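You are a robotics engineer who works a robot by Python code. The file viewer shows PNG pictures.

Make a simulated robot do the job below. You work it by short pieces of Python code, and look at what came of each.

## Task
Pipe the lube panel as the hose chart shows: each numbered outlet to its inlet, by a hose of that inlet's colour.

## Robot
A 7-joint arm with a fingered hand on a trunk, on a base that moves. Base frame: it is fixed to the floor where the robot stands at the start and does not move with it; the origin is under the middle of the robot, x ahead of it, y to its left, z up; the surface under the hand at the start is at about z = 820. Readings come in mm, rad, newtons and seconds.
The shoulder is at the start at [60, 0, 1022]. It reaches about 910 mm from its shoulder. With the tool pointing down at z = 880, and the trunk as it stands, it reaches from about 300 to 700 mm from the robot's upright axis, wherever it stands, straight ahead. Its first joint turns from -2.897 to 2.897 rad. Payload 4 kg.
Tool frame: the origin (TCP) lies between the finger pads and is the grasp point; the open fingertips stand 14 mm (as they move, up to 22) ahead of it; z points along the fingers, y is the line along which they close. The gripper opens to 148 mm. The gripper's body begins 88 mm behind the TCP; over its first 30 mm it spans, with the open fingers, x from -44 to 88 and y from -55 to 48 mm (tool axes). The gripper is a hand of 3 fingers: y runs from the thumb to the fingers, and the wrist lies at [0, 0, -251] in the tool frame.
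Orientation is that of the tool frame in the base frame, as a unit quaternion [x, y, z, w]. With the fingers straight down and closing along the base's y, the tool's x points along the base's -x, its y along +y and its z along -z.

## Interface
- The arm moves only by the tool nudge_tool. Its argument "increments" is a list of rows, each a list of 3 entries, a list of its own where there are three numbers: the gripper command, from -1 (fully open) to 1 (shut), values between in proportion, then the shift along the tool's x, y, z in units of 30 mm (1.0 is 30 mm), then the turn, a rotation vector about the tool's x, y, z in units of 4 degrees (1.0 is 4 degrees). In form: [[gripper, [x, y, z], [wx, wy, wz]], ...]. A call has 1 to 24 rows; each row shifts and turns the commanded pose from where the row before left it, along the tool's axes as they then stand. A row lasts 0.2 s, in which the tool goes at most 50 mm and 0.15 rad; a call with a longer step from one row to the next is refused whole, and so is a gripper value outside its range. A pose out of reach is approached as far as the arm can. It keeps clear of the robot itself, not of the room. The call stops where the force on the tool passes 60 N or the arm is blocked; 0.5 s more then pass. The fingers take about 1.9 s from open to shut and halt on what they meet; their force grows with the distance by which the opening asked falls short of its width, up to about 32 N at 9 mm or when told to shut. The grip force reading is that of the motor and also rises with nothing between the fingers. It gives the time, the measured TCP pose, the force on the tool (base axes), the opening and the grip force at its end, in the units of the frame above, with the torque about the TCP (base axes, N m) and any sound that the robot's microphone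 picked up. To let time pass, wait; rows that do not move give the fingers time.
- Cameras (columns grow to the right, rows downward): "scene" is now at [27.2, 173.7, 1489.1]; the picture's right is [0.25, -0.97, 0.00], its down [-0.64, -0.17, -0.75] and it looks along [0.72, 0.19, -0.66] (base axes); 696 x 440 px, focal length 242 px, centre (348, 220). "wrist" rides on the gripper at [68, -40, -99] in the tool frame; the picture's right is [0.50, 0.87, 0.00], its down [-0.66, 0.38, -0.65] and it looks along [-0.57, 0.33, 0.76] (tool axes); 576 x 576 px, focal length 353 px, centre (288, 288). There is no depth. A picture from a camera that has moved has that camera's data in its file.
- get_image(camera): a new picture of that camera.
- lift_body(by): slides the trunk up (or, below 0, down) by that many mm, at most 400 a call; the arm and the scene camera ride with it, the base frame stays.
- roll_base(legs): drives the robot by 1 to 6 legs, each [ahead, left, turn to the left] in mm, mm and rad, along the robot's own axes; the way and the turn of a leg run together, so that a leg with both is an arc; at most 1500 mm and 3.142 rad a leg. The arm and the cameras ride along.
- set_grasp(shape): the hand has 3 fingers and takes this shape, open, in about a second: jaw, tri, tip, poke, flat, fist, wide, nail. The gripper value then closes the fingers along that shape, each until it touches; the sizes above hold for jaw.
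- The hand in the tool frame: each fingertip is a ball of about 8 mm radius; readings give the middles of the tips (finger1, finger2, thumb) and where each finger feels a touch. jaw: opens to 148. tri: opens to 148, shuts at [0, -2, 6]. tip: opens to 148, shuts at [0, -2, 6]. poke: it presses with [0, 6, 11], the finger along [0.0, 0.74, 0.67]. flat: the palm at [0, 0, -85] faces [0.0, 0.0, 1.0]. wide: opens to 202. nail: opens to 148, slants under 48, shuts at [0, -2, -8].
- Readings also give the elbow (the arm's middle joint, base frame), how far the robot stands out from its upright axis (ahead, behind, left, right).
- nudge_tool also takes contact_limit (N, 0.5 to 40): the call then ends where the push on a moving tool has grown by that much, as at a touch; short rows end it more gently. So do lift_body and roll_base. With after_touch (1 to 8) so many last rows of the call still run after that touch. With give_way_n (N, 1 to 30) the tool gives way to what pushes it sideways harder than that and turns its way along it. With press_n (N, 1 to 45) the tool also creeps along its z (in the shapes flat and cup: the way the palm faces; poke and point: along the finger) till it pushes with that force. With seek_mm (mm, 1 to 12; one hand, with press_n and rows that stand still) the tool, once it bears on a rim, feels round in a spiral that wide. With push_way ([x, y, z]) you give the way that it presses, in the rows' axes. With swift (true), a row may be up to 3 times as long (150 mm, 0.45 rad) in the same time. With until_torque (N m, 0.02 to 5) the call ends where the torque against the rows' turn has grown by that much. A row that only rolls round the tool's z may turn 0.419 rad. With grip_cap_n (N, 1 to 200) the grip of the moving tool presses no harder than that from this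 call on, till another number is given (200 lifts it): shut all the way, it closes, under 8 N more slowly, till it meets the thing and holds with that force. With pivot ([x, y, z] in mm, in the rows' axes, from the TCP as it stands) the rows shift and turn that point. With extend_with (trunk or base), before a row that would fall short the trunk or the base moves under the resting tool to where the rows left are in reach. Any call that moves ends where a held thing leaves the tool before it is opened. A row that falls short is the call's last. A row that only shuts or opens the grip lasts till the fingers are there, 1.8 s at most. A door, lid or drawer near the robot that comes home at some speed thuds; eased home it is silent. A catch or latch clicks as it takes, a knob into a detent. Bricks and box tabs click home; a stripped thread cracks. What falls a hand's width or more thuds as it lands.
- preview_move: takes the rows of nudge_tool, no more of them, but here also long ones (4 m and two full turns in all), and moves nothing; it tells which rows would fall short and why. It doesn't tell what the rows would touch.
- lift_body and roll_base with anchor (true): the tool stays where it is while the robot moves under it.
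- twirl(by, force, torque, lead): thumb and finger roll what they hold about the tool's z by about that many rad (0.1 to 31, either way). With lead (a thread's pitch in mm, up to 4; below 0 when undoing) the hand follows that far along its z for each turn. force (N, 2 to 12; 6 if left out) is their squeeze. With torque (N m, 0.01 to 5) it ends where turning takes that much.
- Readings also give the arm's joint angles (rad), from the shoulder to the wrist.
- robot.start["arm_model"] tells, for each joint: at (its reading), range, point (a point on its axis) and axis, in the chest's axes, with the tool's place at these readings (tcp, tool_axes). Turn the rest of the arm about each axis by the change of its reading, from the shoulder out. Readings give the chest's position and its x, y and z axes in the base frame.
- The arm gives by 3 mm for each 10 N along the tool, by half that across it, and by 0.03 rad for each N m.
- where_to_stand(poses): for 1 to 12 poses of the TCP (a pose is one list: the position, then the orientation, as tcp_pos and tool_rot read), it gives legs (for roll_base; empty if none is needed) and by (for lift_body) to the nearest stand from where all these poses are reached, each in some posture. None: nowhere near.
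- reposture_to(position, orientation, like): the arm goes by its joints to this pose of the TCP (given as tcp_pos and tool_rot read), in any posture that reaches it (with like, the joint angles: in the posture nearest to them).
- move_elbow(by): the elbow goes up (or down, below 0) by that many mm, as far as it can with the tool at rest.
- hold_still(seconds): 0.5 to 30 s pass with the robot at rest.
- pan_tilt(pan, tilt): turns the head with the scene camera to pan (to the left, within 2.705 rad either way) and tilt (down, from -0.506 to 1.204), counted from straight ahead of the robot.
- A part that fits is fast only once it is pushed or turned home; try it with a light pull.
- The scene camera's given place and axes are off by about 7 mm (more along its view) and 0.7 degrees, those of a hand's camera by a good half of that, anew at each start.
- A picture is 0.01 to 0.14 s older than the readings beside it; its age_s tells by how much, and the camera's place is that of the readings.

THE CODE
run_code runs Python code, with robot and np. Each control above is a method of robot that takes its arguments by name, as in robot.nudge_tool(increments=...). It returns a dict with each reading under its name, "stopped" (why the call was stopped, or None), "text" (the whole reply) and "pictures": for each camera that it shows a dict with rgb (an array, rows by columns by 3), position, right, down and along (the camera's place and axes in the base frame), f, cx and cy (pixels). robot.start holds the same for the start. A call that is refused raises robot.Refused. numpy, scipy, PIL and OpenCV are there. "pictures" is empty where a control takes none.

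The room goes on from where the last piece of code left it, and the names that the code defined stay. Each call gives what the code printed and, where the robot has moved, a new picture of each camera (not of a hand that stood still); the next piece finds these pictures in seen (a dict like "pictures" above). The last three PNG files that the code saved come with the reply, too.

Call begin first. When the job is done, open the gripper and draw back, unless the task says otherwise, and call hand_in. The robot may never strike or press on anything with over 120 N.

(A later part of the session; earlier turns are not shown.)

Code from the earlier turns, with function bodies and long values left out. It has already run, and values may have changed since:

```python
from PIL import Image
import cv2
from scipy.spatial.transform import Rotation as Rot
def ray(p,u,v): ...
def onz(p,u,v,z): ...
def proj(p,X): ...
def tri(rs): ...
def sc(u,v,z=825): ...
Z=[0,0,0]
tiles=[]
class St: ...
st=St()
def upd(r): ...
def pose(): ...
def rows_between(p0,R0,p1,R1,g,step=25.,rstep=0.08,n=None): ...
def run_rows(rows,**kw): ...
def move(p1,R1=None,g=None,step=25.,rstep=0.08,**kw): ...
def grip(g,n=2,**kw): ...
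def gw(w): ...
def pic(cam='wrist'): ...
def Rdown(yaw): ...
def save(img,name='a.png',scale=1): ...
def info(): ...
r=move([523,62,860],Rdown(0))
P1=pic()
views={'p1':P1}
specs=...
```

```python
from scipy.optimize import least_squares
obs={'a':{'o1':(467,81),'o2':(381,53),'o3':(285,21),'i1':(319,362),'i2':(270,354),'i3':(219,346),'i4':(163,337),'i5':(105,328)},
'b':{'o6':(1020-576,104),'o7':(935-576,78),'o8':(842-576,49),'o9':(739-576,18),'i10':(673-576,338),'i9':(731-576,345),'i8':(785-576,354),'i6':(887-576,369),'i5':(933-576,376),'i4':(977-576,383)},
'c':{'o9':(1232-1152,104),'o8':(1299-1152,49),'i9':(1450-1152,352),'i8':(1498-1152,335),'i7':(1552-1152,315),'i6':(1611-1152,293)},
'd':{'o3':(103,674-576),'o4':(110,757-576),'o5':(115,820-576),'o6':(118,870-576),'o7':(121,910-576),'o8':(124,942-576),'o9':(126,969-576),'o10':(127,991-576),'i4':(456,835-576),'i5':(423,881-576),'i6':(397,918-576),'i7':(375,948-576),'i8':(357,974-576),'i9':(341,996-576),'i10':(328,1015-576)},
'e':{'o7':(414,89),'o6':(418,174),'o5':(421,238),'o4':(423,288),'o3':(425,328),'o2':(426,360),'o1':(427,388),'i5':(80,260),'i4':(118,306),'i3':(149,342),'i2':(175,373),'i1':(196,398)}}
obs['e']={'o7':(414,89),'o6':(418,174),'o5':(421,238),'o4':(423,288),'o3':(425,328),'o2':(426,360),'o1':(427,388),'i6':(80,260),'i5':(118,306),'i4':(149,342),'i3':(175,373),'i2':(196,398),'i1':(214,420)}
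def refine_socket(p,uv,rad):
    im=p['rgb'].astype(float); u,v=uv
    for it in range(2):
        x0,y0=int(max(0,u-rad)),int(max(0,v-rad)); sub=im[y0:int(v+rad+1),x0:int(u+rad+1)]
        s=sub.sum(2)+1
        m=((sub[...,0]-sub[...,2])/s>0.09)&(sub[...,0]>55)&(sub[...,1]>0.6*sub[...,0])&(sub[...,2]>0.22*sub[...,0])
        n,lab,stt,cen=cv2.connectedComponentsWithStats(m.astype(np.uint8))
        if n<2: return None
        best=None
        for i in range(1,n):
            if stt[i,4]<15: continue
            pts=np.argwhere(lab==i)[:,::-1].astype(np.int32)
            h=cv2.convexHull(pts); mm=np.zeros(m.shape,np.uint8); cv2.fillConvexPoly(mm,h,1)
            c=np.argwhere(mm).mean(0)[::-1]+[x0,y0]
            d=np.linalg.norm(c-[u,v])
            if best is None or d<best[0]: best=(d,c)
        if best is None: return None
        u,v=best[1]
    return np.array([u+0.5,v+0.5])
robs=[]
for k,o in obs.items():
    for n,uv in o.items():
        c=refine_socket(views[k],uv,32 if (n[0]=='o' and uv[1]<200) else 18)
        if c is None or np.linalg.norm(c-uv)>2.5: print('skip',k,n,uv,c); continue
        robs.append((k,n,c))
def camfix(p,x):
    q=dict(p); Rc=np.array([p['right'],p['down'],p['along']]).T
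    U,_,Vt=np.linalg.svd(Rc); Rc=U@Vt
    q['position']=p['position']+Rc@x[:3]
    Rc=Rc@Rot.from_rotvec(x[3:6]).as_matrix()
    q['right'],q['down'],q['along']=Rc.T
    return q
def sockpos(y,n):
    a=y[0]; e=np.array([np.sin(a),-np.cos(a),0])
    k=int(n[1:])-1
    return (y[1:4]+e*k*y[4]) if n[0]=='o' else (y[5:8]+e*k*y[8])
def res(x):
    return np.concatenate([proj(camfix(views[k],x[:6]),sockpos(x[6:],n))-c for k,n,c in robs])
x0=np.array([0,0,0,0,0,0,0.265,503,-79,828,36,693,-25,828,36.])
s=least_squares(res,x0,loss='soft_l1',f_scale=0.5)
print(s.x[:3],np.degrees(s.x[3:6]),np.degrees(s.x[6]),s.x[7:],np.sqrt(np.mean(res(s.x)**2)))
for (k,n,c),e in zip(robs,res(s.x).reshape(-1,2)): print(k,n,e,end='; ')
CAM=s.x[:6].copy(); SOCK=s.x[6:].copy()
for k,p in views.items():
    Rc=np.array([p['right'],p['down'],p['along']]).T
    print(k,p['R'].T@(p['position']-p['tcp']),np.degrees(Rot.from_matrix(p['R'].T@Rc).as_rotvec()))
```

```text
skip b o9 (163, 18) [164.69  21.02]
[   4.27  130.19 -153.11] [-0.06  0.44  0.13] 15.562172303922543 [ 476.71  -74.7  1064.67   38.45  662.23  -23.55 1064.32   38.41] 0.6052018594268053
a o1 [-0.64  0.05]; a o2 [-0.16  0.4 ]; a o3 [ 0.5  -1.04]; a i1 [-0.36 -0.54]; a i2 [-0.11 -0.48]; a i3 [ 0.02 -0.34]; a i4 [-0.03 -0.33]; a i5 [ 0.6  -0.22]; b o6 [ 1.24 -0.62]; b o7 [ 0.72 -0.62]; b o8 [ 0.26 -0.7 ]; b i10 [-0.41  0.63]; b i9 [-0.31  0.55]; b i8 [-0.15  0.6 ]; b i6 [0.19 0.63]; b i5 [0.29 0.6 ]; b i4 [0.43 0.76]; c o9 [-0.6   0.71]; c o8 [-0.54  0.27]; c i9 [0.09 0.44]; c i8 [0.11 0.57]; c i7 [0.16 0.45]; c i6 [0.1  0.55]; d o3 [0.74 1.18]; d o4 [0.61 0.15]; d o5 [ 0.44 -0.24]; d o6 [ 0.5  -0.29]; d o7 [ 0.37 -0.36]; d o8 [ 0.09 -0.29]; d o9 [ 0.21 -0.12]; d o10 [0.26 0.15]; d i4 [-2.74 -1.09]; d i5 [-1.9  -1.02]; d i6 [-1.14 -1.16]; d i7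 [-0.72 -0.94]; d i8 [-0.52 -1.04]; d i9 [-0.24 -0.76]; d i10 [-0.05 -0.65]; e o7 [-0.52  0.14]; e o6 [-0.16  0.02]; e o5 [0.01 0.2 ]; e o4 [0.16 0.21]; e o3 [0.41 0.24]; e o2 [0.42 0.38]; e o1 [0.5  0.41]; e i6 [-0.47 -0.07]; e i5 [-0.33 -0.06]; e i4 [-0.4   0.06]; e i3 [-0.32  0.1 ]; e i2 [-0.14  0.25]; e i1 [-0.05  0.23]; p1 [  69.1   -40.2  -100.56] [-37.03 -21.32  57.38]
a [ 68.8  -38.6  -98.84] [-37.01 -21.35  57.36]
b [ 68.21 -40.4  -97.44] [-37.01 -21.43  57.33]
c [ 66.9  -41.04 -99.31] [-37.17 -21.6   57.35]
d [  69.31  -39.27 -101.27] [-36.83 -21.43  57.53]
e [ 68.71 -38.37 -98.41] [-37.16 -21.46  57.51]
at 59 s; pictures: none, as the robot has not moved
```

```python
def Rtilt(yaw,tilt,az):
    # tool z leaned by tilt (deg) toward the base azimuth az (deg)
    ax=np.array([np.sin(np.radians(az)),-np.cos(np.radians(az)),0])
    return Rot.from_rotvec(ax*np.radians(tilt)).as_matrix()@Rdown(yaw)
specs={'f':([560,-150,930],Rtilt(0,25,210)),'g':([560,-230,930],Rtilt(-15,25,15)),'h':([600,-200,930],Rtilt(-60,30,100)),'i':([560,-150,920],Rtilt(-60,30,-80)),'j':([560,-150,920],Rtilt(-120,25,30)),'k':([520,-150,920],Rtilt(-170,25,15))}
for k,(p,R) in specs.items():
    move(p,R); upd(robot.hold_still(seconds=0.5)); views[k]=pic(); print(k,st.r['joint angles'],st.r['tool_rot'])
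save(np.vstack([np.hstack([views[k]['rgb'] for k in 'fgh']),np.hstack([views[k]['rgb'] for k in 'ijk'])]),'b.png')
```

```text
f [0.059, 0.873, -0.218, 0.99, -0.127, 1.62, -1.785] [-0.001, 0.976, -0.108, -0.19]
move err [-1.8 -1.9  0.3] 0.44
g [0.572, 0.464, -0.002, 1.695, 0.478, 0.737, -2.204] [0.127, 0.968, 0.079, 0.2]
h [0.499, 1.182, -0.113, 0.414, 0.518, 1.892, -1.004] [0.482, 0.835, 0.202, -0.169]
i [-0.4, 0.59, -0.623, 1.688, -0.23, 0.815, -0.49] [0.483, 0.837, -0.197, 0.165]
j [0.18, 0.459, -0.36, 1.784, 0.75, 0.82, -0.457] [0.846, 0.487, 0.218, 0.002]
k [-0.021, 0.339, -0.562, 1.993, 0.798, 0.682, 0.316] [0.973, 0.087, 0.212, -0.037]
at 81 s; pictures: scene, wrist, b.png
```

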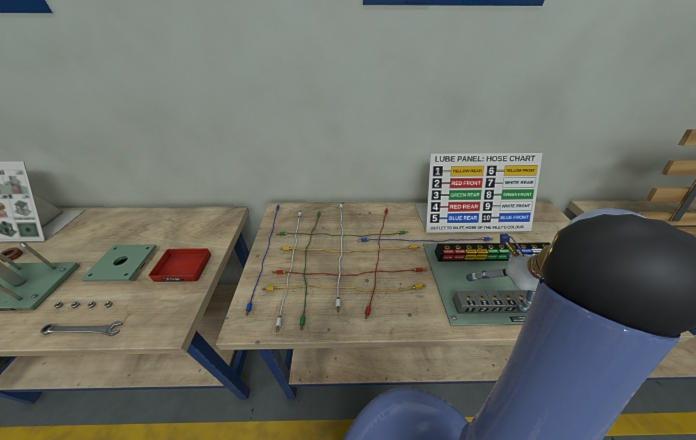

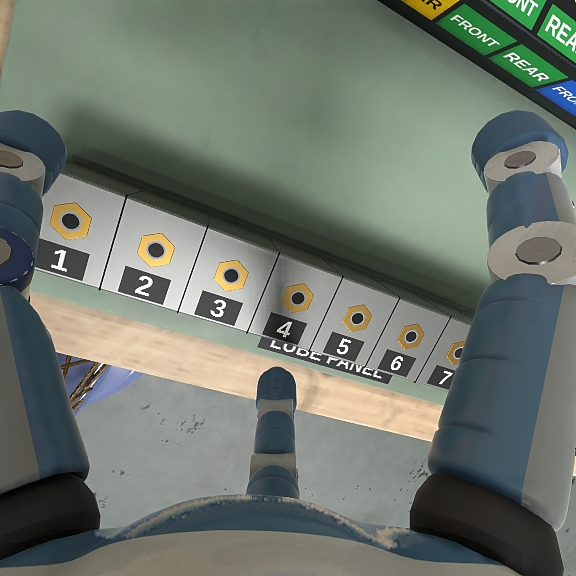

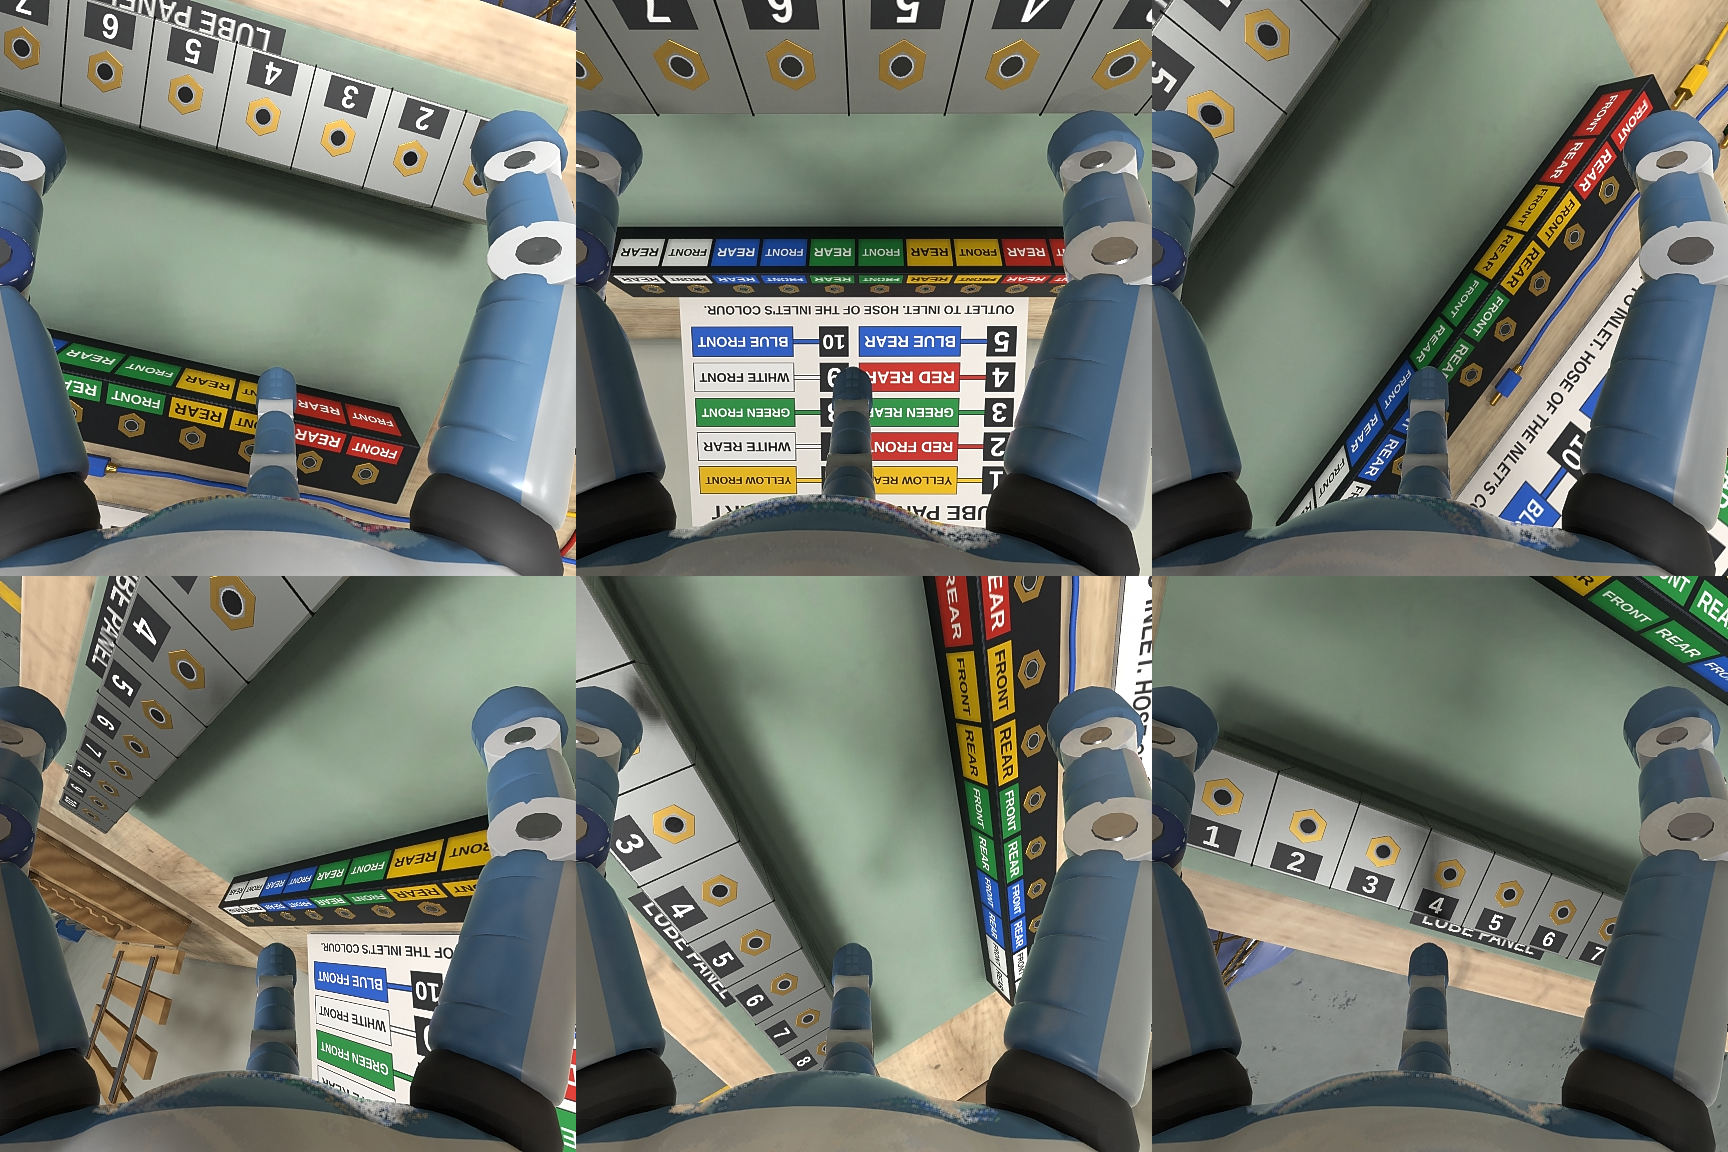

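```python
obs.update({'f':{'o7':(22,48),'o6':(105,72),'o5':(185,95),'o4':(263,117),'o3':(338,138),'o2':(410,159),'i1':(366,474),'i2':(310,462),'i4':(192,438),'i5':(131,425)},
'g':{'o7':(681-576,65),'o6':(791-576,66),'o5':(902-576,66),'o4':(1012-576,66)},
'h':{'o4':(1266-1152,35),'o5':(1210-1152,115),'i2':(1608-1152,190),'i3':(1574-1152,237),'i4':(1540-1152,283),'i5':(1505-1152,329),'i6':(1471-1152,374)},
'i':{'o4':(186,669-576),'o5':(156,715-576),'o6':(136,746-576),'o7':(121,770-576),'i4':(433,909-576),'i5':(384,911-576),'i6':(345,913-576)},
'j':{'o3':(674-576,824-576),'o4':(720-576,890-576),'o5':(755-576,943-576),'o6':(784-576,984-576),'o7':(808-576,1019-576),'i3':(1031-576,669-576),'i4':(1033-576,741-576),'i5':(1035-576,799-576),'i6':(1036-576,847-576)},
'k':{'o1':(70,221),'o2':(156,250),'o3':(231,275),'o4':(298,298),'o5':(357,318),'o6':(411,337)}})
robs=[]
for k,o in obs.items():
    for n,uv in o.items():
        c=refine_socket(views[k],uv,34 if (n[0]=='o' and uv[1]<260) else 19)
        if c is None or np.linalg.norm(c-uv)>2.5: print('skip',k,n,uv,c); continue
        robs.append((k,n,c))
keys=list(obs)
def res2(x,mode):
    out=[]
    for k,n,c in robs:
        p=dict(views[k])
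        if mode==1: p['position']=p['tcp']+p['R']@np.array([68.5,-39.6,-99.3])
        q=camfix(p,x[:6]); j=keys.index(k); q['position']=q['position']+x[17+3*j:20+3*j]
        q['f']=q['f']*(1+x[15])
        uv=proj(q,sockpos(x[6:15],n)); d=(uv-288)/353.; uv=288+353*d*(1+x[16]*(d@d))
        out.append((uv-c)/0.3)
    out.append(x[17:]/0.7)
    return np.concatenate(out)
for mode in (0,1):
    s=least_squares(res2,np.r_[x0,0,0,np.zeros(3*len(keys))],args=(mode,),loss='soft_l1')
    print(mode,s.cost,s.x[:3],np.degrees(s.x[3:6]),np.degrees(s.x[6]),s.x[7:15],s.x[15:17]*100,np.sqrt(np.mean(res2(s.x,mode)[:2*len(robs)]**2))*.3)
    print(s.x[17:].reshape(-1,3).T)
    if mode==0: s0=s
print(np.mean([p['R'].T@(p['position']-p['tcp']) for p in views.values()],0))
```

```text
skip b o9 (163, 18) [164.69  21.02]
0 36.61823920771496 [ 4.86  1.49 -3.83] [-0.25  0.41  0.08] 15.49433995330578 [477.9  -74.65 868.66  38.34 662.71 -23.34 868.78  38.34] [-0.16  0.07] 0.19379854828431264
[[ 0.4  -0.63  0.31 -0.44  0.16 -1.29  2.56  0.54  0.91 -1.65 -0.39]
 [-0.36  0.02  0.68 -0.42 -0.77  0.18 -0.17  0.15  0.32  0.11  0.15]
 [-0.41  0.92  0.79 -1.43  0.2   0.46 -0.24 -0.08 -0.63  1.06 -0.65]]
1 29.528821794486205 [ 5.12  1.3  -2.08] [-0.25  0.45  0.03] 15.554819505922929 [478.74 -75.62 868.88  38.   661.89 -24.55 868.99  38.01] [-0.15  0.03] 0.1949036013472002
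[[ 0.21 -0.39 -0.1  -0.58 -0.65  0.56  0.25 -0.13  1.07  0.23 -0.2 ]
 [-0.32 -0.12 -0.59  0.24  0.05  0.12  0.5  -0.17 -0.02  0.13  0.11]
 [-0.62 -0.64  1.05  0.75 -0.43  0.52 -0.45  0.06 -0.16  0.71 -0.24]]
[ 68.6  -39.41 -99.3 ]
at 81 s; pictures: none, as the robot has not moved
```

```python
OFF=np.array([68.6,-39.4,-99.3])
def res3(x,w):
    out=[]
    for k,n,c in robs:
        p=dict(views[k])
        p['position']=w*(p['tcp']+p['R']@OFF)+(1-w)*p['position']
        q=camfix(p,x[:6]); j=keys.index(k); q['position']=q['position']+x[17+3*j:20+3*j]
        y=x[6:15].copy(); y[4]=38;y[8]=38
        out.append((proj(q,sockpos(y,n))-c)/0.25)
    out.append(x[17:]/0.5); out.append([x[10]-38,x[14]-38,x[15],x[16]])
    return np.concatenate(out)
sol={}
for w in (0,0.5,0.75,1):
    s=least_squares(res3,np.r_[x0,0,0,np.zeros(3*len(keys))],args=(w,),loss='soft_l1'); sol[w]=s.x
    print(w,s.cost,s.x[:3],np.degrees(s.x[3:6]),np.degrees(s.x[6]),s.x[7:15],np.std(s.x[17:]))
WM=0.5
CAM=sol[WM][:6].copy(); SOCK=sol[WM][6:15].copy()
def cal(p):
    q=dict(p); q['position']=WM*(p['tcp']+p['R']@OFF)+(1-WM)*p['position']
    return camfix(q,CAM)
save(views['e']['rgb'][390:470,280:400],'c.png',8)
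a=cal(views['p1']); e=cal(views['e'])
print(tri([ray(a,(150+795/6),150+228/6),ray(e,360,420)]))
print(tri([ray(a,(150+402/6),150+860/6),ray(e,304,422)]))
for n,(u,v) in dict(tip=(428,207),b0=(633,220),b1=(955,241),f=(1070,253),w0=(800,131),w1=(790,330),p0=(530,170),p1=(527,258)).items():
    print(n,onz(a,150+u/6,150+v/6,827))
```

```text
0 57.16756862345252 [ 4.94  1.07 -2.33] [-0.27  0.43  0.06] 15.523839013101265 [478.82 -75.6  868.59  38.   661.98 -24.67 868.72  38.  ] 0.8530416810154462
0.5 43.73110705535639 [ 4.93  1.18 -2.3 ] [-0.27  0.44  0.05] 15.541261728867102 [478.85 -75.67 868.77  38.   661.99 -24.68 868.89  38.  ] 0.5050916290335198
0.75 41.113977585767195 [ 4.87  1.23 -2.31] [-0.27  0.45  0.03] 15.560007715290833 [478.78 -75.69 868.84  38.   661.9  -24.63 868.96  38.  ] 0.4251690931189474
1 42.897954626941406 [ 4.84  1.23 -2.31] [-0.27  0.46  0.01] 15.579482073024833 [478.68 -75.69 868.89  38.   661.79 -24.57 869.01  38.  ] 0.4628762526827324
(array([509.24,  59.41, 824.25]), [0.8763353849847886, 0.8763353849849319])
(array([575.3 ,  57.9 , 827.31]), [0.5710390264610792, 0.5710390264607399])
tip [518.43  35.94 827.  ]
b0 [512.29  48.45 827.  ]
b1 [502.55  68.38 827.  ]
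f [499.31  75.77 827.  ]
w0 [501.11  55.23 827.  ]
w1 [514.13  61.85 827.  ]
p0 [512.56  40.83 827.  ]
p1 [518.46  43.35 827.  ]
at 81 s; pictures: c.png
```

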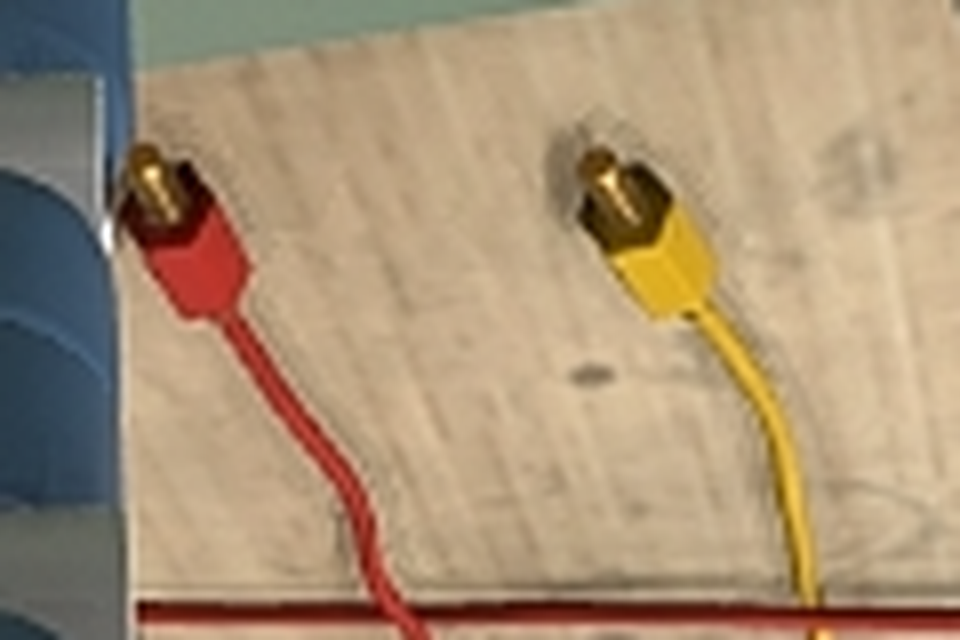

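```python
WM=0.75; CAM=sol[WM][:6].copy(); SOCK=sol[WM][6:15].copy()
AM=robot.start['arm_model']
Q0=np.array(AM['at']);AX=np.array(AM['axis']);AX=AX/np.linalg.norm(AX,axis=1)[:,None];PT=np.array(AM['point']);RNG=np.array(AM['range'])
T0=np.array(AM['tcp']);RT0=np.array(AM['tool_axes']).T
def fk(q,full=False):
    R=np.eye(3);t=np.zeros(3);pts=[];axs=[]
    for i in range(7):
        pts.append(R@PT[i]+t);axs.append(R@AX[i])
        Ri=Rot.from_rotvec(AX[i]*(q[i]-Q0[i])).as_matrix()
        t=R@(PT[i]-Ri@PT[i])+t;R=R@Ri
    if full: return R@T0+t,R@RT0,np.array(pts),np.array(axs)
    return R@T0+t,R@RT0
def chest():
    return np.array(st.r['chest position']),np.array(st.r['chest axes']).T
c,Rc=chest();p,R=fk(st.r['joint angles']);print(c+Rc@p,pose()[0],np.degrees(Rot.from_matrix((Rc@R).T@pose()[1]).magnitude()))
E1=np.array([np.sin(SOCK[0]),-np.cos(SOCK[0]),0]);E2=np.array([np.cos(SOCK[0]),np.sin(SOCK[0]),0]);UP=np.array([0,0,1.])
ORG=np.array([SOCK[1],SOCK[2],0])
def T(a,b,z): return ORG+E1*a+E2*b+UP*z
def toT(p): d=np.array(p)-ORG; return np.array([d@E1,d@E2,d[2]])
move([500,-60,980],Rdown(-100))
move([440,70,900],Rdown(-60),g=0.85)
r=move([440,70,850]); 
r=move([440,70,825],contact_limit=3,step=2); info(); print(r['text'])
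ptouch=pose()[0]
r=upd(robot.hold_still(seconds=0.5)); print(r['ft_force'],r['tcp_pos'],r['fingertips'])
move([440,70,880]);
```

```text
[ 521.06 -150.33  921.78] [ 520.8 -149.2  921.4] 0.05399882012382059
move err [0.8 1.3 2.4] 0.36
STOPPED: stopped in row 10: the force on the tool changed by as much as was asked; the commanded pose now lies on the row's line, as far along as the tool got
  >> touch: [-, -, [-2.9, -14.6, 15.2]]
move err [0.5 0.  9.2] 0.11
{'time': 90.6, 'tcp_pos': [440.5, 70.0, 834.2], 'tool_rot': [0.503, 0.864, 0.002, -0.002], 'ft_force': [0.2, 0.7, 0.9], 'grip_width': 11.9, 'finger_force': 0.0, 'fingertips': [[11.7, 6.1, 6.0], [-12.0, 6.6, 5.2], [-0.5, -13.8, 6.2]], 'joint angles': [-0.38, 0.394, -0.234, 2.101, 0.152, 0.663, -0.471], 'elbow': [214.7, 52.5, 1320.5]}
time: 90.6
tcp_pos: [440.5, 70.0, 834.2]
tool_rot: [0.503, 0.864, 0.002, -0.002]
ft_force: [0.2, 0.7, 0.9]
moment: [-0.02, 0.01, -0.01]
grip_width: 11.9
finger_force: 0.0
shape: jaw
fingertips: [[11.7, 6.1, 6.0], [-12.0, 6.6, 5.2], [-0.5, -13.8, 6.2]]
touch: [-, -, [-2.9, -14.6, 15.2]]
joint angles: [-0.38, 0.394, -0.234, 2.101, 0.152, 0.663, -0.471]
elbow: [214.7, 52.5, 1320.5]
joints allow a turn about the tool's z of: [4.363, -3.665]
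trunk travel left (down, up): [-457.0, 133.0]
robot x, y, heading: [-1.5, 2.2, -0.001]
stands out: [494.0, 285.0, 339.0, 261.0]
chest position: [-0.0, -0.7, 1022.1]
chest axes: [[1.0, 0.0, 0.0], [0.0, 1.0, -0.0001], [0.0, 0.0001, 1.0]]
head pan, tilt: [0.255, 0.724]
stopped in row 10: the force on the tool changed by as much as was asked; the commanded pose now lies on the row's line, as far along as the tool got
  >> touch: [[9.6, 7.0, 14.6], -, -]
[0.7, 0.4, 1.5] [439.2, 68.8, 834.4] [[11.7, 6.1, 6.0], [-12.0, 6.6, 5.2], [-0.5, -13.8, 6.2]]
at 92 s; pictures: scene, wrist
```

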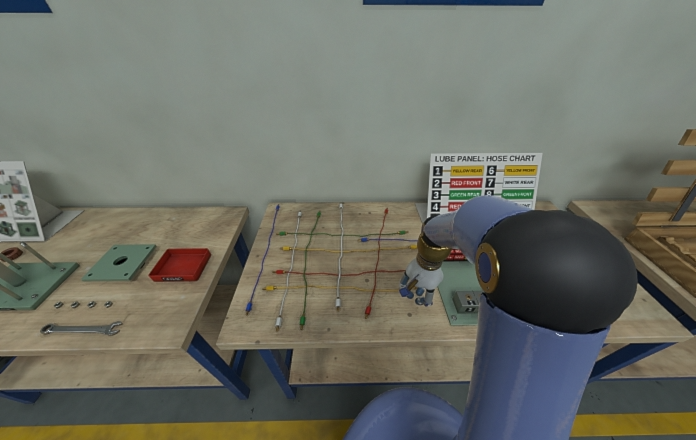

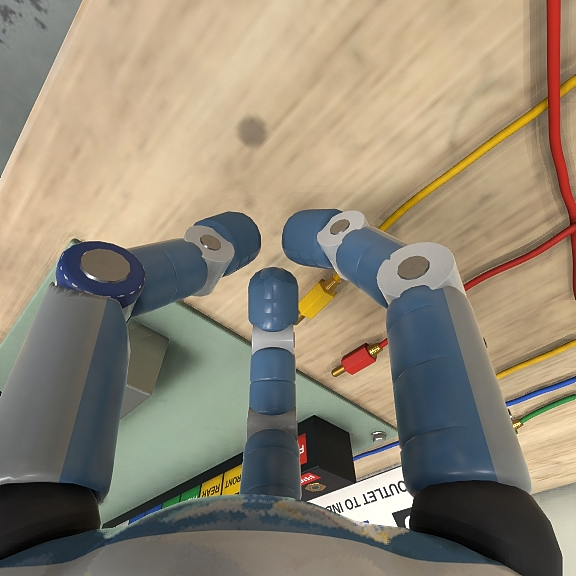

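```python
p=cal(pic())
def toolcam(p):
    q=dict(p);R=p['R']
    q['position']=R.T@(p['position']-p['tcp'])
    for k in ('right','down','along'): q[k]=R.T@p[k]
    return q
TC=toolcam(p); print(TC['position'],TC['right'],TC['down'],TC['along'])
def onplane(p,u,v,n,d):
    o,r=ray(p,u,v); n=np.array(n,float); return o+r*(d-o@n)/(r@n)
for n,(u,v),d in [('tip',(236,236),0),('dip',(209,241),8),('pip',(104,266),10),('base',(40,490),0)]:
    print(n,onplane(TC,u,v,[1,0,0],d))
for t in st.r['fingertips']: print(proj(TC,t))
def Rgrasp(az,theta):
    # tool z points along azimuth az, theta deg below level; thumb (-y) on top
    a=np.array([np.cos(np.radians(az)),np.sin(np.radians(az)),0]);th=np.radians(theta)
    z=a*np.cos(th)-UP*np.sin(th); y=-(a*np.sin(th)+UP*np.cos(th))
    return np.array([np.cross(y,z),y,z]).T
def preview(p1,R1):
    p0,R0=pose(); rows=rows_between(p0,R0,np.array(p1,float),R1,st.g,n=12)
    return robot.preview_move(increments=rows)['text']
print(preview([507,58,900],Rgrasp(-64,45)))
print(Rgrasp(-64,90),Rdown(26))
```

```text
[  71.32  -35.59 -102.  ] [ 0.5   0.86 -0.  ] [-0.65  0.38 -0.66] [-0.56  0.33  0.76]
tip [  0.   -15.96  10.06]
dip [  8.   -26.09 -11.5 ]
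pip [ 10.   -46.66 -39.7 ]
base [  0.   -38.88 -80.83]
[303.49 243.91]
[273.45 288.45]
[239.68 245.24]
every row is in reach
fingertips at the last pose, as now bent (base frame): [[497.0, 52.0, 892.0], [518.0, 64.0, 892.0], [514.0, 45.0, 906.0]]
[[-0.9  -0.44  0.  ]
 [-0.44  0.9  -0.  ]
 [ 0.   -0.   -1.  ]] [[-0.9  -0.44  0.  ]
 [-0.44  0.9   0.  ]
 [ 0.    0.   -1.  ]]
at 92 s; pictures: scene, wrist
```

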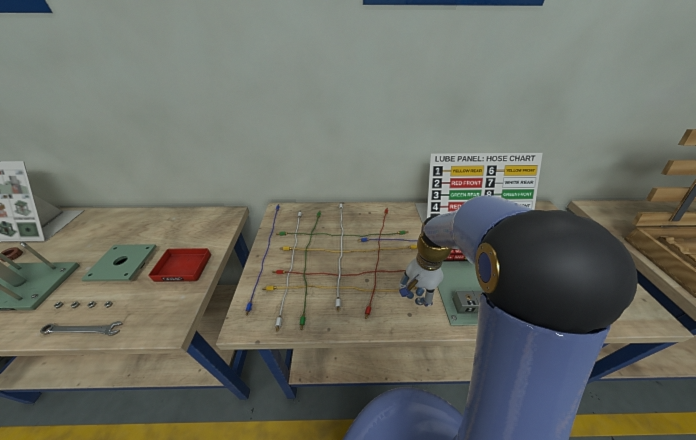

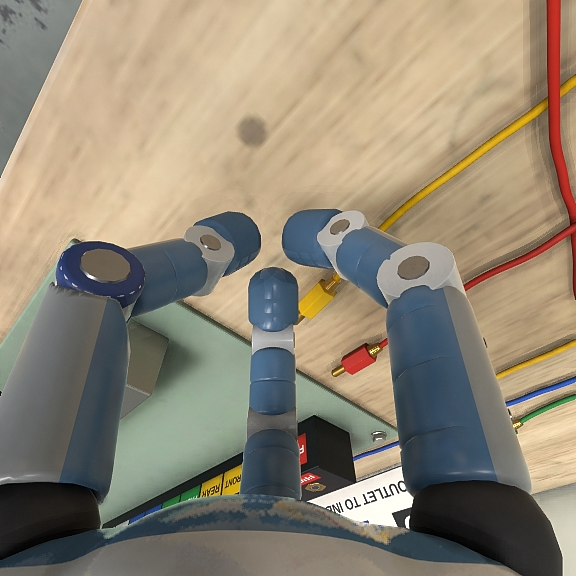

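```python
# keep my own copy of the commanded pose, corrected slowly by the readings
st.cp,st.cR=pose(); st.nf=1
def sync(hard=False):
    p,R=pose()
    if hard: st.cp,st.cR,st.nf=p,R,1; return
    st.nf=min(st.nf+1,5); k=1/st.nf
    st.cp=st.cp+k*(p-st.cp); st.cR=st.cR@Rot.from_rotvec(k*Rot.from_matrix(st.cR.T@R).as_rotvec()).as_matrix()
def move(p1,R1=None,g=None,step=25.,rstep=0.08,free=True,n=None,**kw):
    p0,R0=st.cp,st.cR
    if R1 is None: R1=R0
    if g is not None: st.g=g
    p1=np.array(p1,float)
    r=run_rows(rows_between(p0,R0,p1,R1,st.g,step,rstep,n),**kw)
    p,R=pose()
    e=np.linalg.norm(p-p1); a=np.degrees(Rot.from_matrix(R.T@R1).magnitude())
    if r['stopped'] or e>4 or a>2 or 'press_n' in kw:
        if not r['stopped'] and 'press_n' not in kw: print('move err',p-p1,round(a,2))
        sync(True)
    else:
        st.cp,st.cR=p1,R1
        if free: sync()
    return r
def rel(d,**kw): return move(st.cp+np.array(d,float),**kw)
def hold(s=0.5): return upd(robot.hold_still(seconds=s))
def crop(img,c,h,scale):
    u,v=int(c[0]),int(c[1]); big=cv2.copyMakeBorder(img,h,h,h,h,cv2.BORDER_CONSTANT)
    return np.array(Image.fromarray(big[v:v+2*h,u:u+2*h]).resize((2*h*scale,2*h*scale),Image.LANCZOS)),(u-h,v-h)
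move([470,90,920])
move([500,72,870],Rgrasp(-64,45),g=gw(40)); grip(gw(40)); info()
p=cal(pic()); c=proj(p,[507,58,827]); print(c)
im,o=crop(p['rgb'],c,80,6); print(o); save(im,'c.png')
```

```text
{'time': 98.2, 'tcp_pos': [501.2, 71.9, 869.9], 'tool_rot': [-0.207, 0.9, -0.372, 0.089], 'ft_force': [-0.2, -1.0, 0.0], 'grip_width': 39.1, 'finger_force': 0.1, 'fingertips': [[23.7, 13.5, 5.9], [-23.5, 14.5, 5.7], [0.1, -28.0, 6.5]], 'joint angles': [-0.761, 0.572, -0.239, 1.953, -0.86, 0.929, -0.831], 'elbow': [219.6, 141.4, 1285.8]}
[311.37 230.78]
(231, 150)
at 98 s; pictures: scene, wrist, c.png
```

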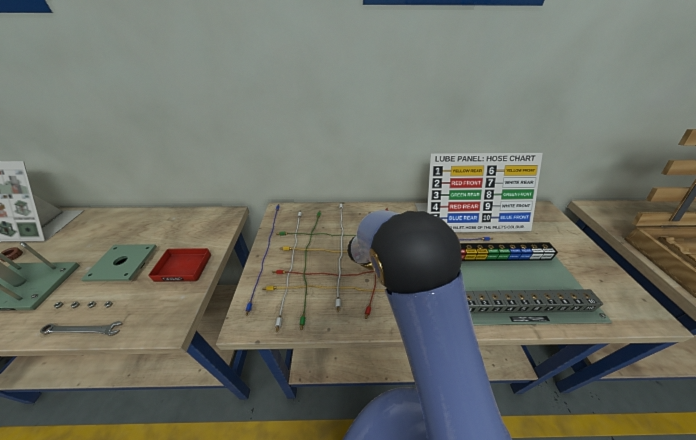

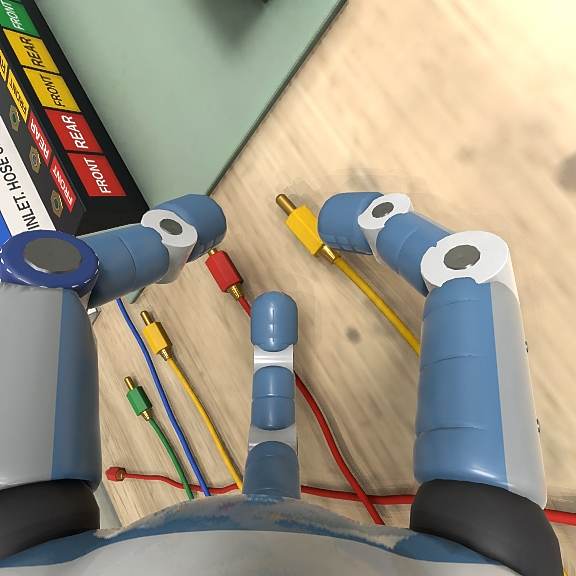

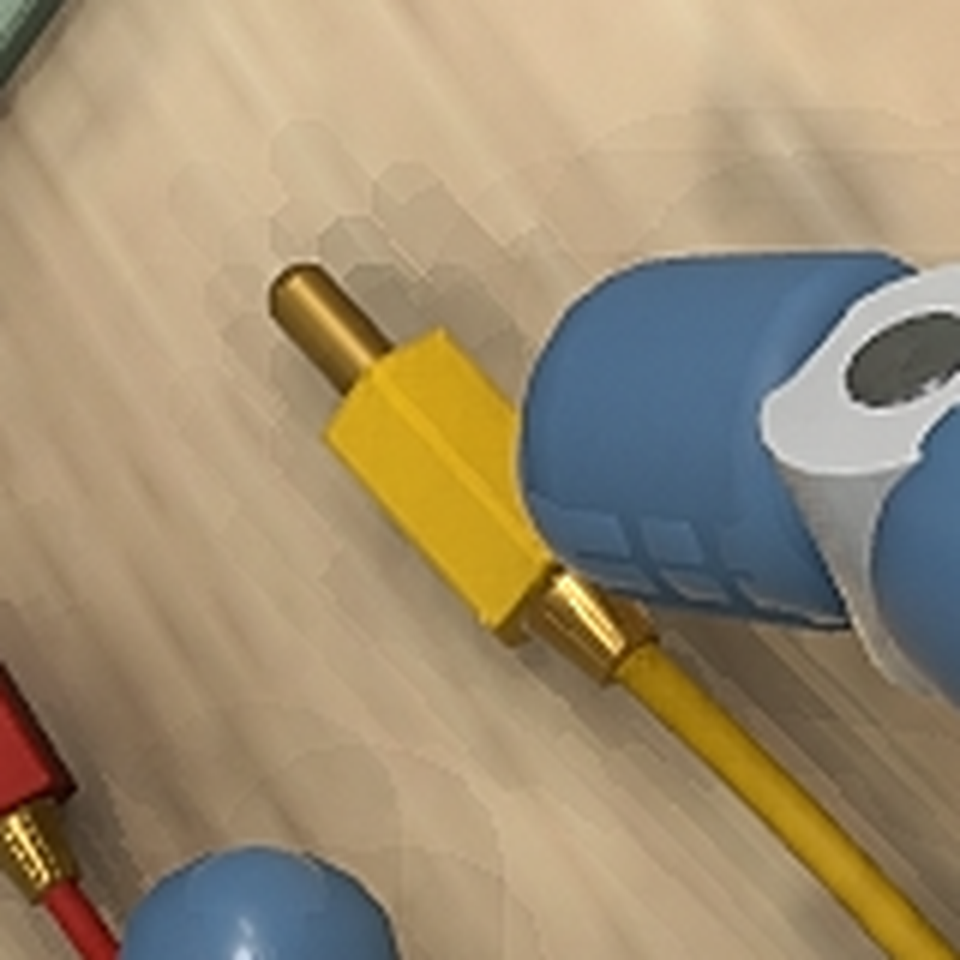

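```python
a=cal(views['p1'])
tp=tri([ray(a,150+432/6,150+207/6),ray(p,231+288/6,150+274/6)]);fe=tri([ray(a,150+1068/6,150+253/6),ray(p,231+635/6,150+657/6)])
print(tp,fe,np.linalg.norm(tp[0]-fe[0]))
def plug_pts(C,A,roll=0):
    # C body centre, A unit axis toward the pin
    A=A/np.linalg.norm(A); s=np.cross(A,UP)
    if np.linalg.norm(s)<1e-3: s=np.array([1.,0,0])
    s/=np.linalg.norm(s); h=np.cross(s,A)
    def ring(t,r,n=16,ph=0): 
        an=np.arange(n)*2*np.pi/n+ph
        return C+A*t+r*(np.outer(np.cos(an),h)+np.outer(np.sin(an),s))
    return [np.vstack([ring(25,2.0),ring(23.5,3.2),ring(11,3.2)]),np.vstack([ring(11,8,6,roll),ring(-11,8,6,roll)]),np.vstack([ring(-11,4.5),ring(-19,3)])]
def projN(p,X):
    d=np.asarray(X,float)-p['position']; z=d@p['along']
    return np.c_[p['cx']+p['f']*(d@p['right'])/z,p['cy']+p['f']*(d@p['down'])/z]
def overlay(p,C,A,h=60,scale=6,roll=0,extra=[]):
    im,o=crop(p['rgb'],proj(p,C),h,scale); im=im.copy()
    for P in plug_pts(C,A,roll):
        uv=((projN(p,P)-o)*scale).astype(np.int32); cv2.polylines(im,[cv2.convexHull(uv)],True,(255,0,255),1)
    for X in extra:
        uv=((proj(p,X)-o)*scale).astype(int); cv2.drawMarker(im,tuple(int(x) for x in uv),(0,255,255),cv2.MARKER_CROSS,14,1)
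    return im,o
t1=onz(p,231+288/6,150+274/6,827);f1=onz(p,231+635/6,150+657/6,827);print(t1,f1,np.linalg.norm(t1-f1))
A=(t1-f1)/np.linalg.norm(t1-f1);C=(t1+f1)/2-A*3
print(C,np.degrees(np.arctan2(A[1],A[0])))
save(np.hstack([overlay(p,C,A)[0],overlay(a,C,A)[0]]),'c.png')
```

```text
(array([517.15,  36.04, 828.64]), [0.3778153701209584, 0.3778153701210443]) (array([498.78,  75.14, 828.17]), [0.26619036657280104, 0.2661903665728197]) 43.208774449814996
[517.95  35.36 827.  ] [499.21  74.97 827.  ] 43.81316419404081
[507.3   57.88 827.  ] -64.67757084695316
at 98 s; pictures: c.png
```

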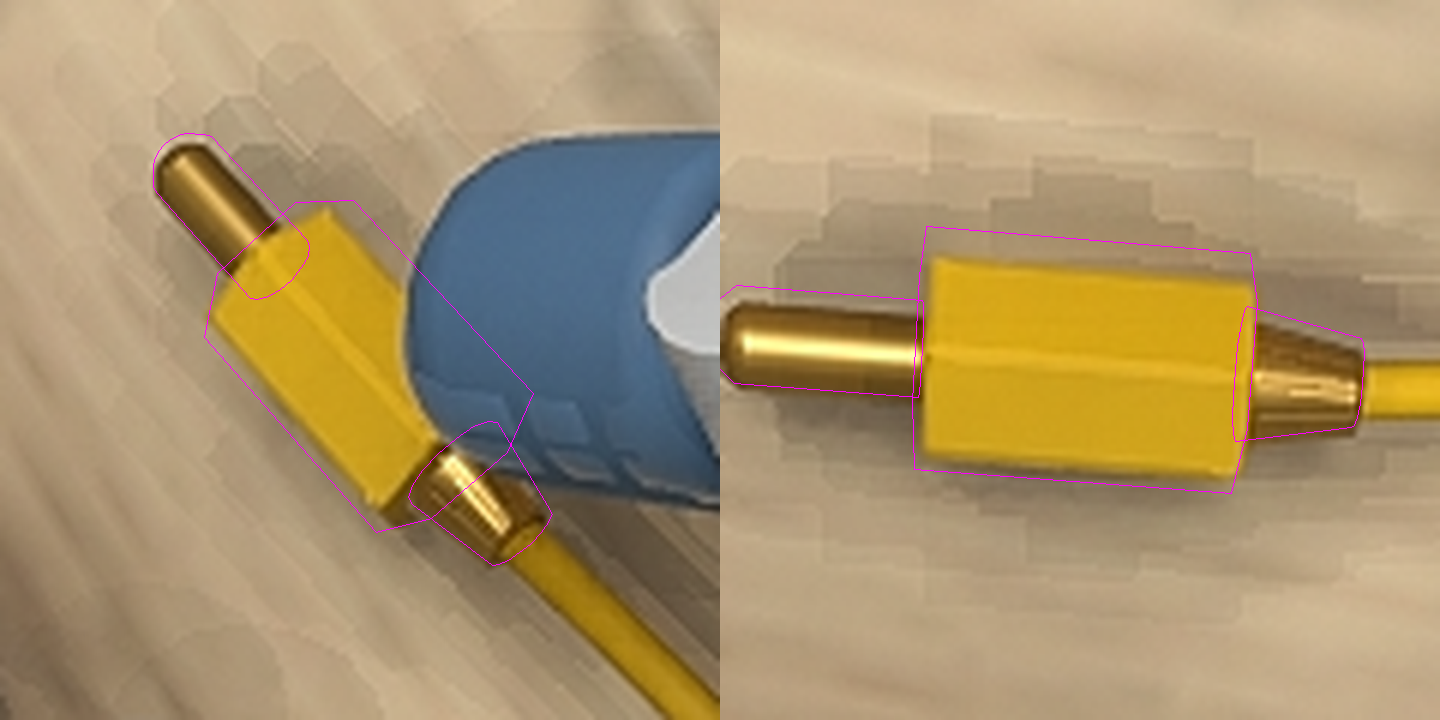

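```python
def plug_pts(C,A,roll=0):
    A=A/np.linalg.norm(A); s=np.cross(A,UP)
    if np.linalg.norm(s)<1e-3: s=np.array([1.,0,0])
    s/=np.linalg.norm(s); h=np.cross(s,A)
    def ring(t,r,n=16,ph=0): 
        an=np.arange(n)*2*np.pi/n+ph
        return C+A*t+r*(np.outer(np.cos(an),h)+np.outer(np.sin(an),s))
    return [np.vstack([ring(25,1.6),ring(23.8,2.85),ring(11,2.85)]),np.vstack([ring(11,7.5,6,roll+np.pi/6),ring(-11,7.5,6,roll+np.pi/6)]),np.vstack([ring(-11,4.2),ring(-19,2.8)])]
def grasp_pose(C,az,theta,af,w,clear=0.3):
    R=Rgrasp(az,theta); A=np.array([np.cos(np.radians(az)),np.sin(np.radians(az)),0])
    P=C+A*af-R@np.array([0,8.8,6.])
    low=(P+R@np.array([0,(w/2+8.5)/2,6.]))[2]-8
    P[2]+=(C[2]-6.5)+clear-low
    return P,R
C=np.array([507.1,58.0,826.5]);az=-64.7
P,R=grasp_pose(C,az,48,-5,26)
move(P+UP*20,R,g=gw(26)); grip(gw(26)); sync()
move(P+UP*3,step=5); sync()
tiles=[]
def snap(): 
    p=pic(); tiles.append(crop(p['rgb'],(280,255),90,3)[0]); return p
def show(name='c.png',n=4):
    t=list(tiles)
    while len(t)%n and len(t)>n: t.append(np.zeros_like(t[0]))
    save(np.vstack([np.hstack(t[i:i+n]) for i in range(0,len(t),n)]),name); tiles.clear()
def fing():
    r=st.r; print('  w',r['grip_width'],'F',r['finger_force'],r['fingertips'],'ft',r['ft_force'],r['tcp_pos'])
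snap()
move(P-UP*1.5,step=1,contact_limit=2); fing(); print(P); snap()
for w in (18,12):
    grip(gw(w)); fing(); snap()
show()
```

```text
STOPPED: stopped in row 5: the force on the tool changed by as much as was asked; the commanded pose now lies on the row's line, as far along as the tool got
  >> touch: [[15.4, 13.2, 14.7], [-15.3, 14.4, 14.3], -]
  w 26.3 F 0.1 [[18.3, 10.3, 5.9], [-18.0, 9.7, 5.3], [0.3, -20.7, 6.5]] ft [-0.4, -0.6, 0.4] [506.5, 58.6, 840.3]
[506.04  60.24 839.95]
  >> touch: [[6.0, 4.0, 6.5], [-6.0, 5.6, 7.3], -]
  w 20.9 F 9.5 [[11.3, 2.1, 1.7], [-10.4, 2.8, 1.6], [0.3, -9.8, -0.7]] ft [-0.8, -0.7, 0.6] [506.5, 58.7, 840.1]
  >> touch: [[6.1, 3.7, 8.8], [-5.9, 4.1, 9.2], [0.4, -2.5, 4.1]]
  w 19.7 F 28.8 [[11.3, 2.1, 1.7], [-11.2, 2.3, 1.7], [-0.2, -3.9, -2.5]] ft [0.0, 1.0, -0.1] [506.5, 58.6, 840.1]
at 105 s; pictures: scene, wrist
```

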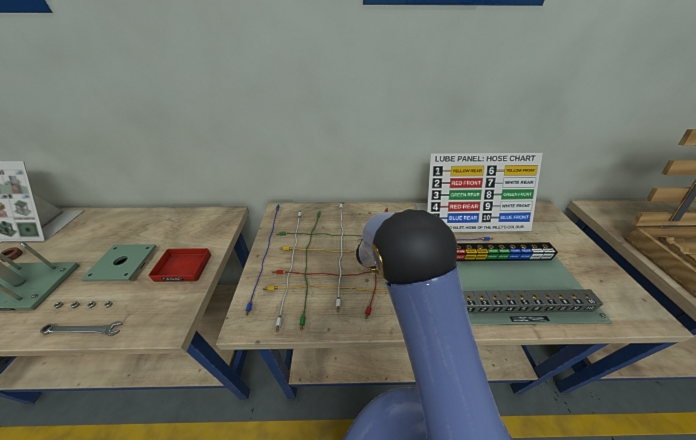

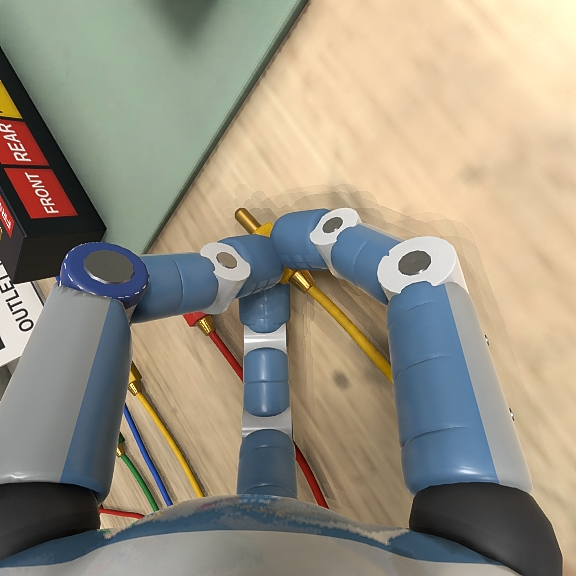

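View /workdir/runs/start0/c.png

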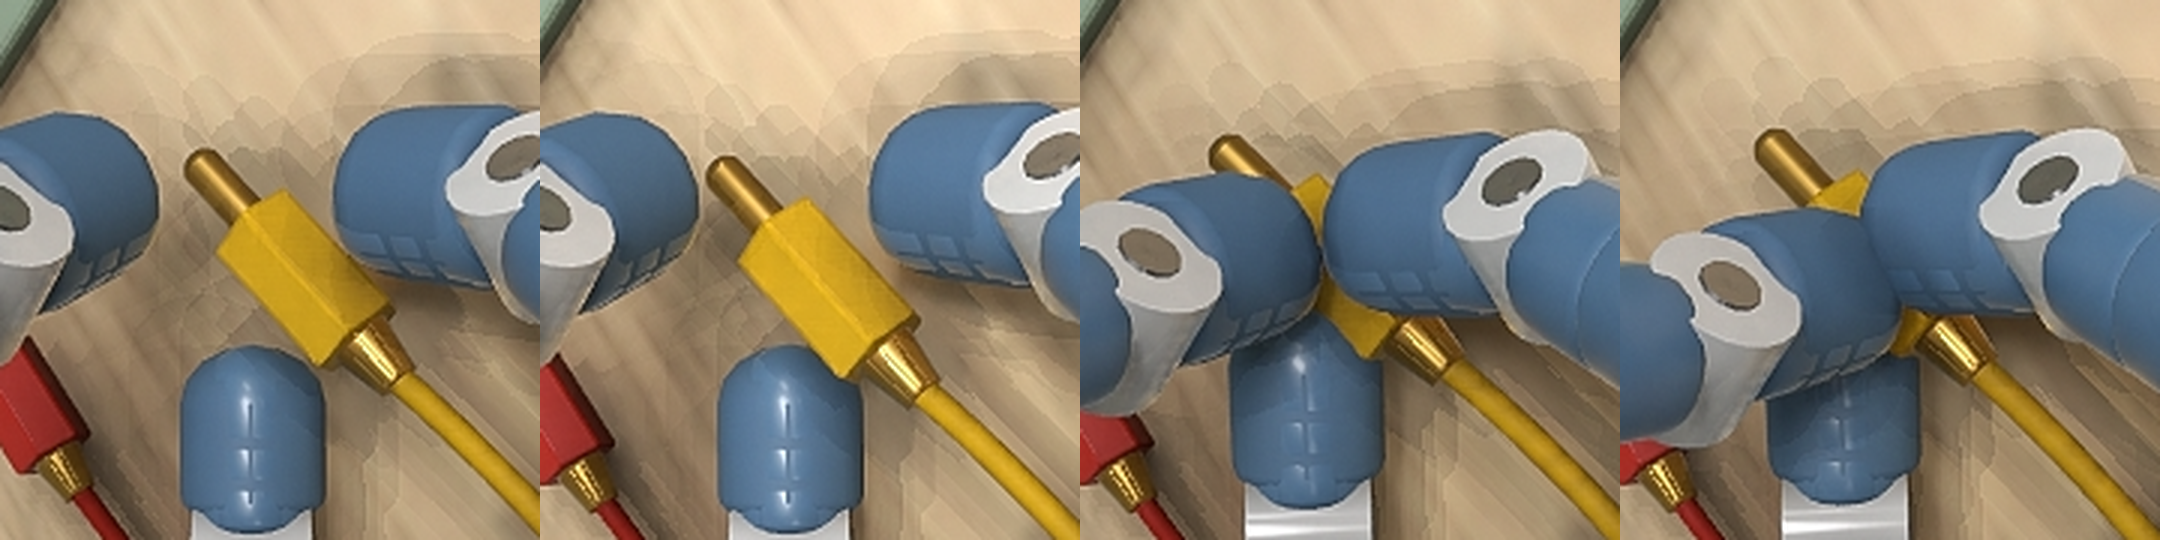

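```python
def show(name='c.png',n=3):
    t=list(tiles)
    while len(t)%n and len(t)>n: t.append(np.zeros_like(t[0]))
    save(np.vstack([np.hstack(t[i:i+n]) for i in range(0,len(t),n)]),name); tiles.clear()
rel([0,0,5],step=3); fing(); snap()
rel([0,0,10],step=4); fing(); snap()
rel([0,0,25],step=6); fing(); snap()
show()
```

```text
>> touch: [[5.6, 3.2, 7.6], [-6.3, 3.2, 8.3], [-1.0, -2.0, 3.2]]
  w 19.3 F 27.2 [[11.3, 2.1, 1.7], [-11.2, 2.3, 1.7], [-0.4, -3.1, -2.0]] ft [0.0, 0.3, 0.0] [505.6, 59.3, 846.0]
  >> touch: [[5.9, 2.8, 7.9], [-5.7, 3.0, 7.3], [-0.2, -0.6, 3.0]]
  w 19.3 F 25.6 [[9.4, 3.0, 2.0], [-11.4, 1.0, 2.1], [0.1, -2.4, -2.2]] ft [0.3, 0.4, 0.5] [504.9, 58.9, 855.1]
  >> touch: [[6.2, 3.8, 7.8], [-6.3, 3.0, 6.9], [0.2, -1.1, 2.6]]
  w 19.3 F 26.2 [[9.4, 3.0, 2.0], [-11.4, 1.0, 2.1], [0.1, -2.4, -2.2]] ft [0.0, 0.8, 0.3] [505.2, 59.0, 879.4]
at 108 s; pictures: scene, wrist, c.png
```

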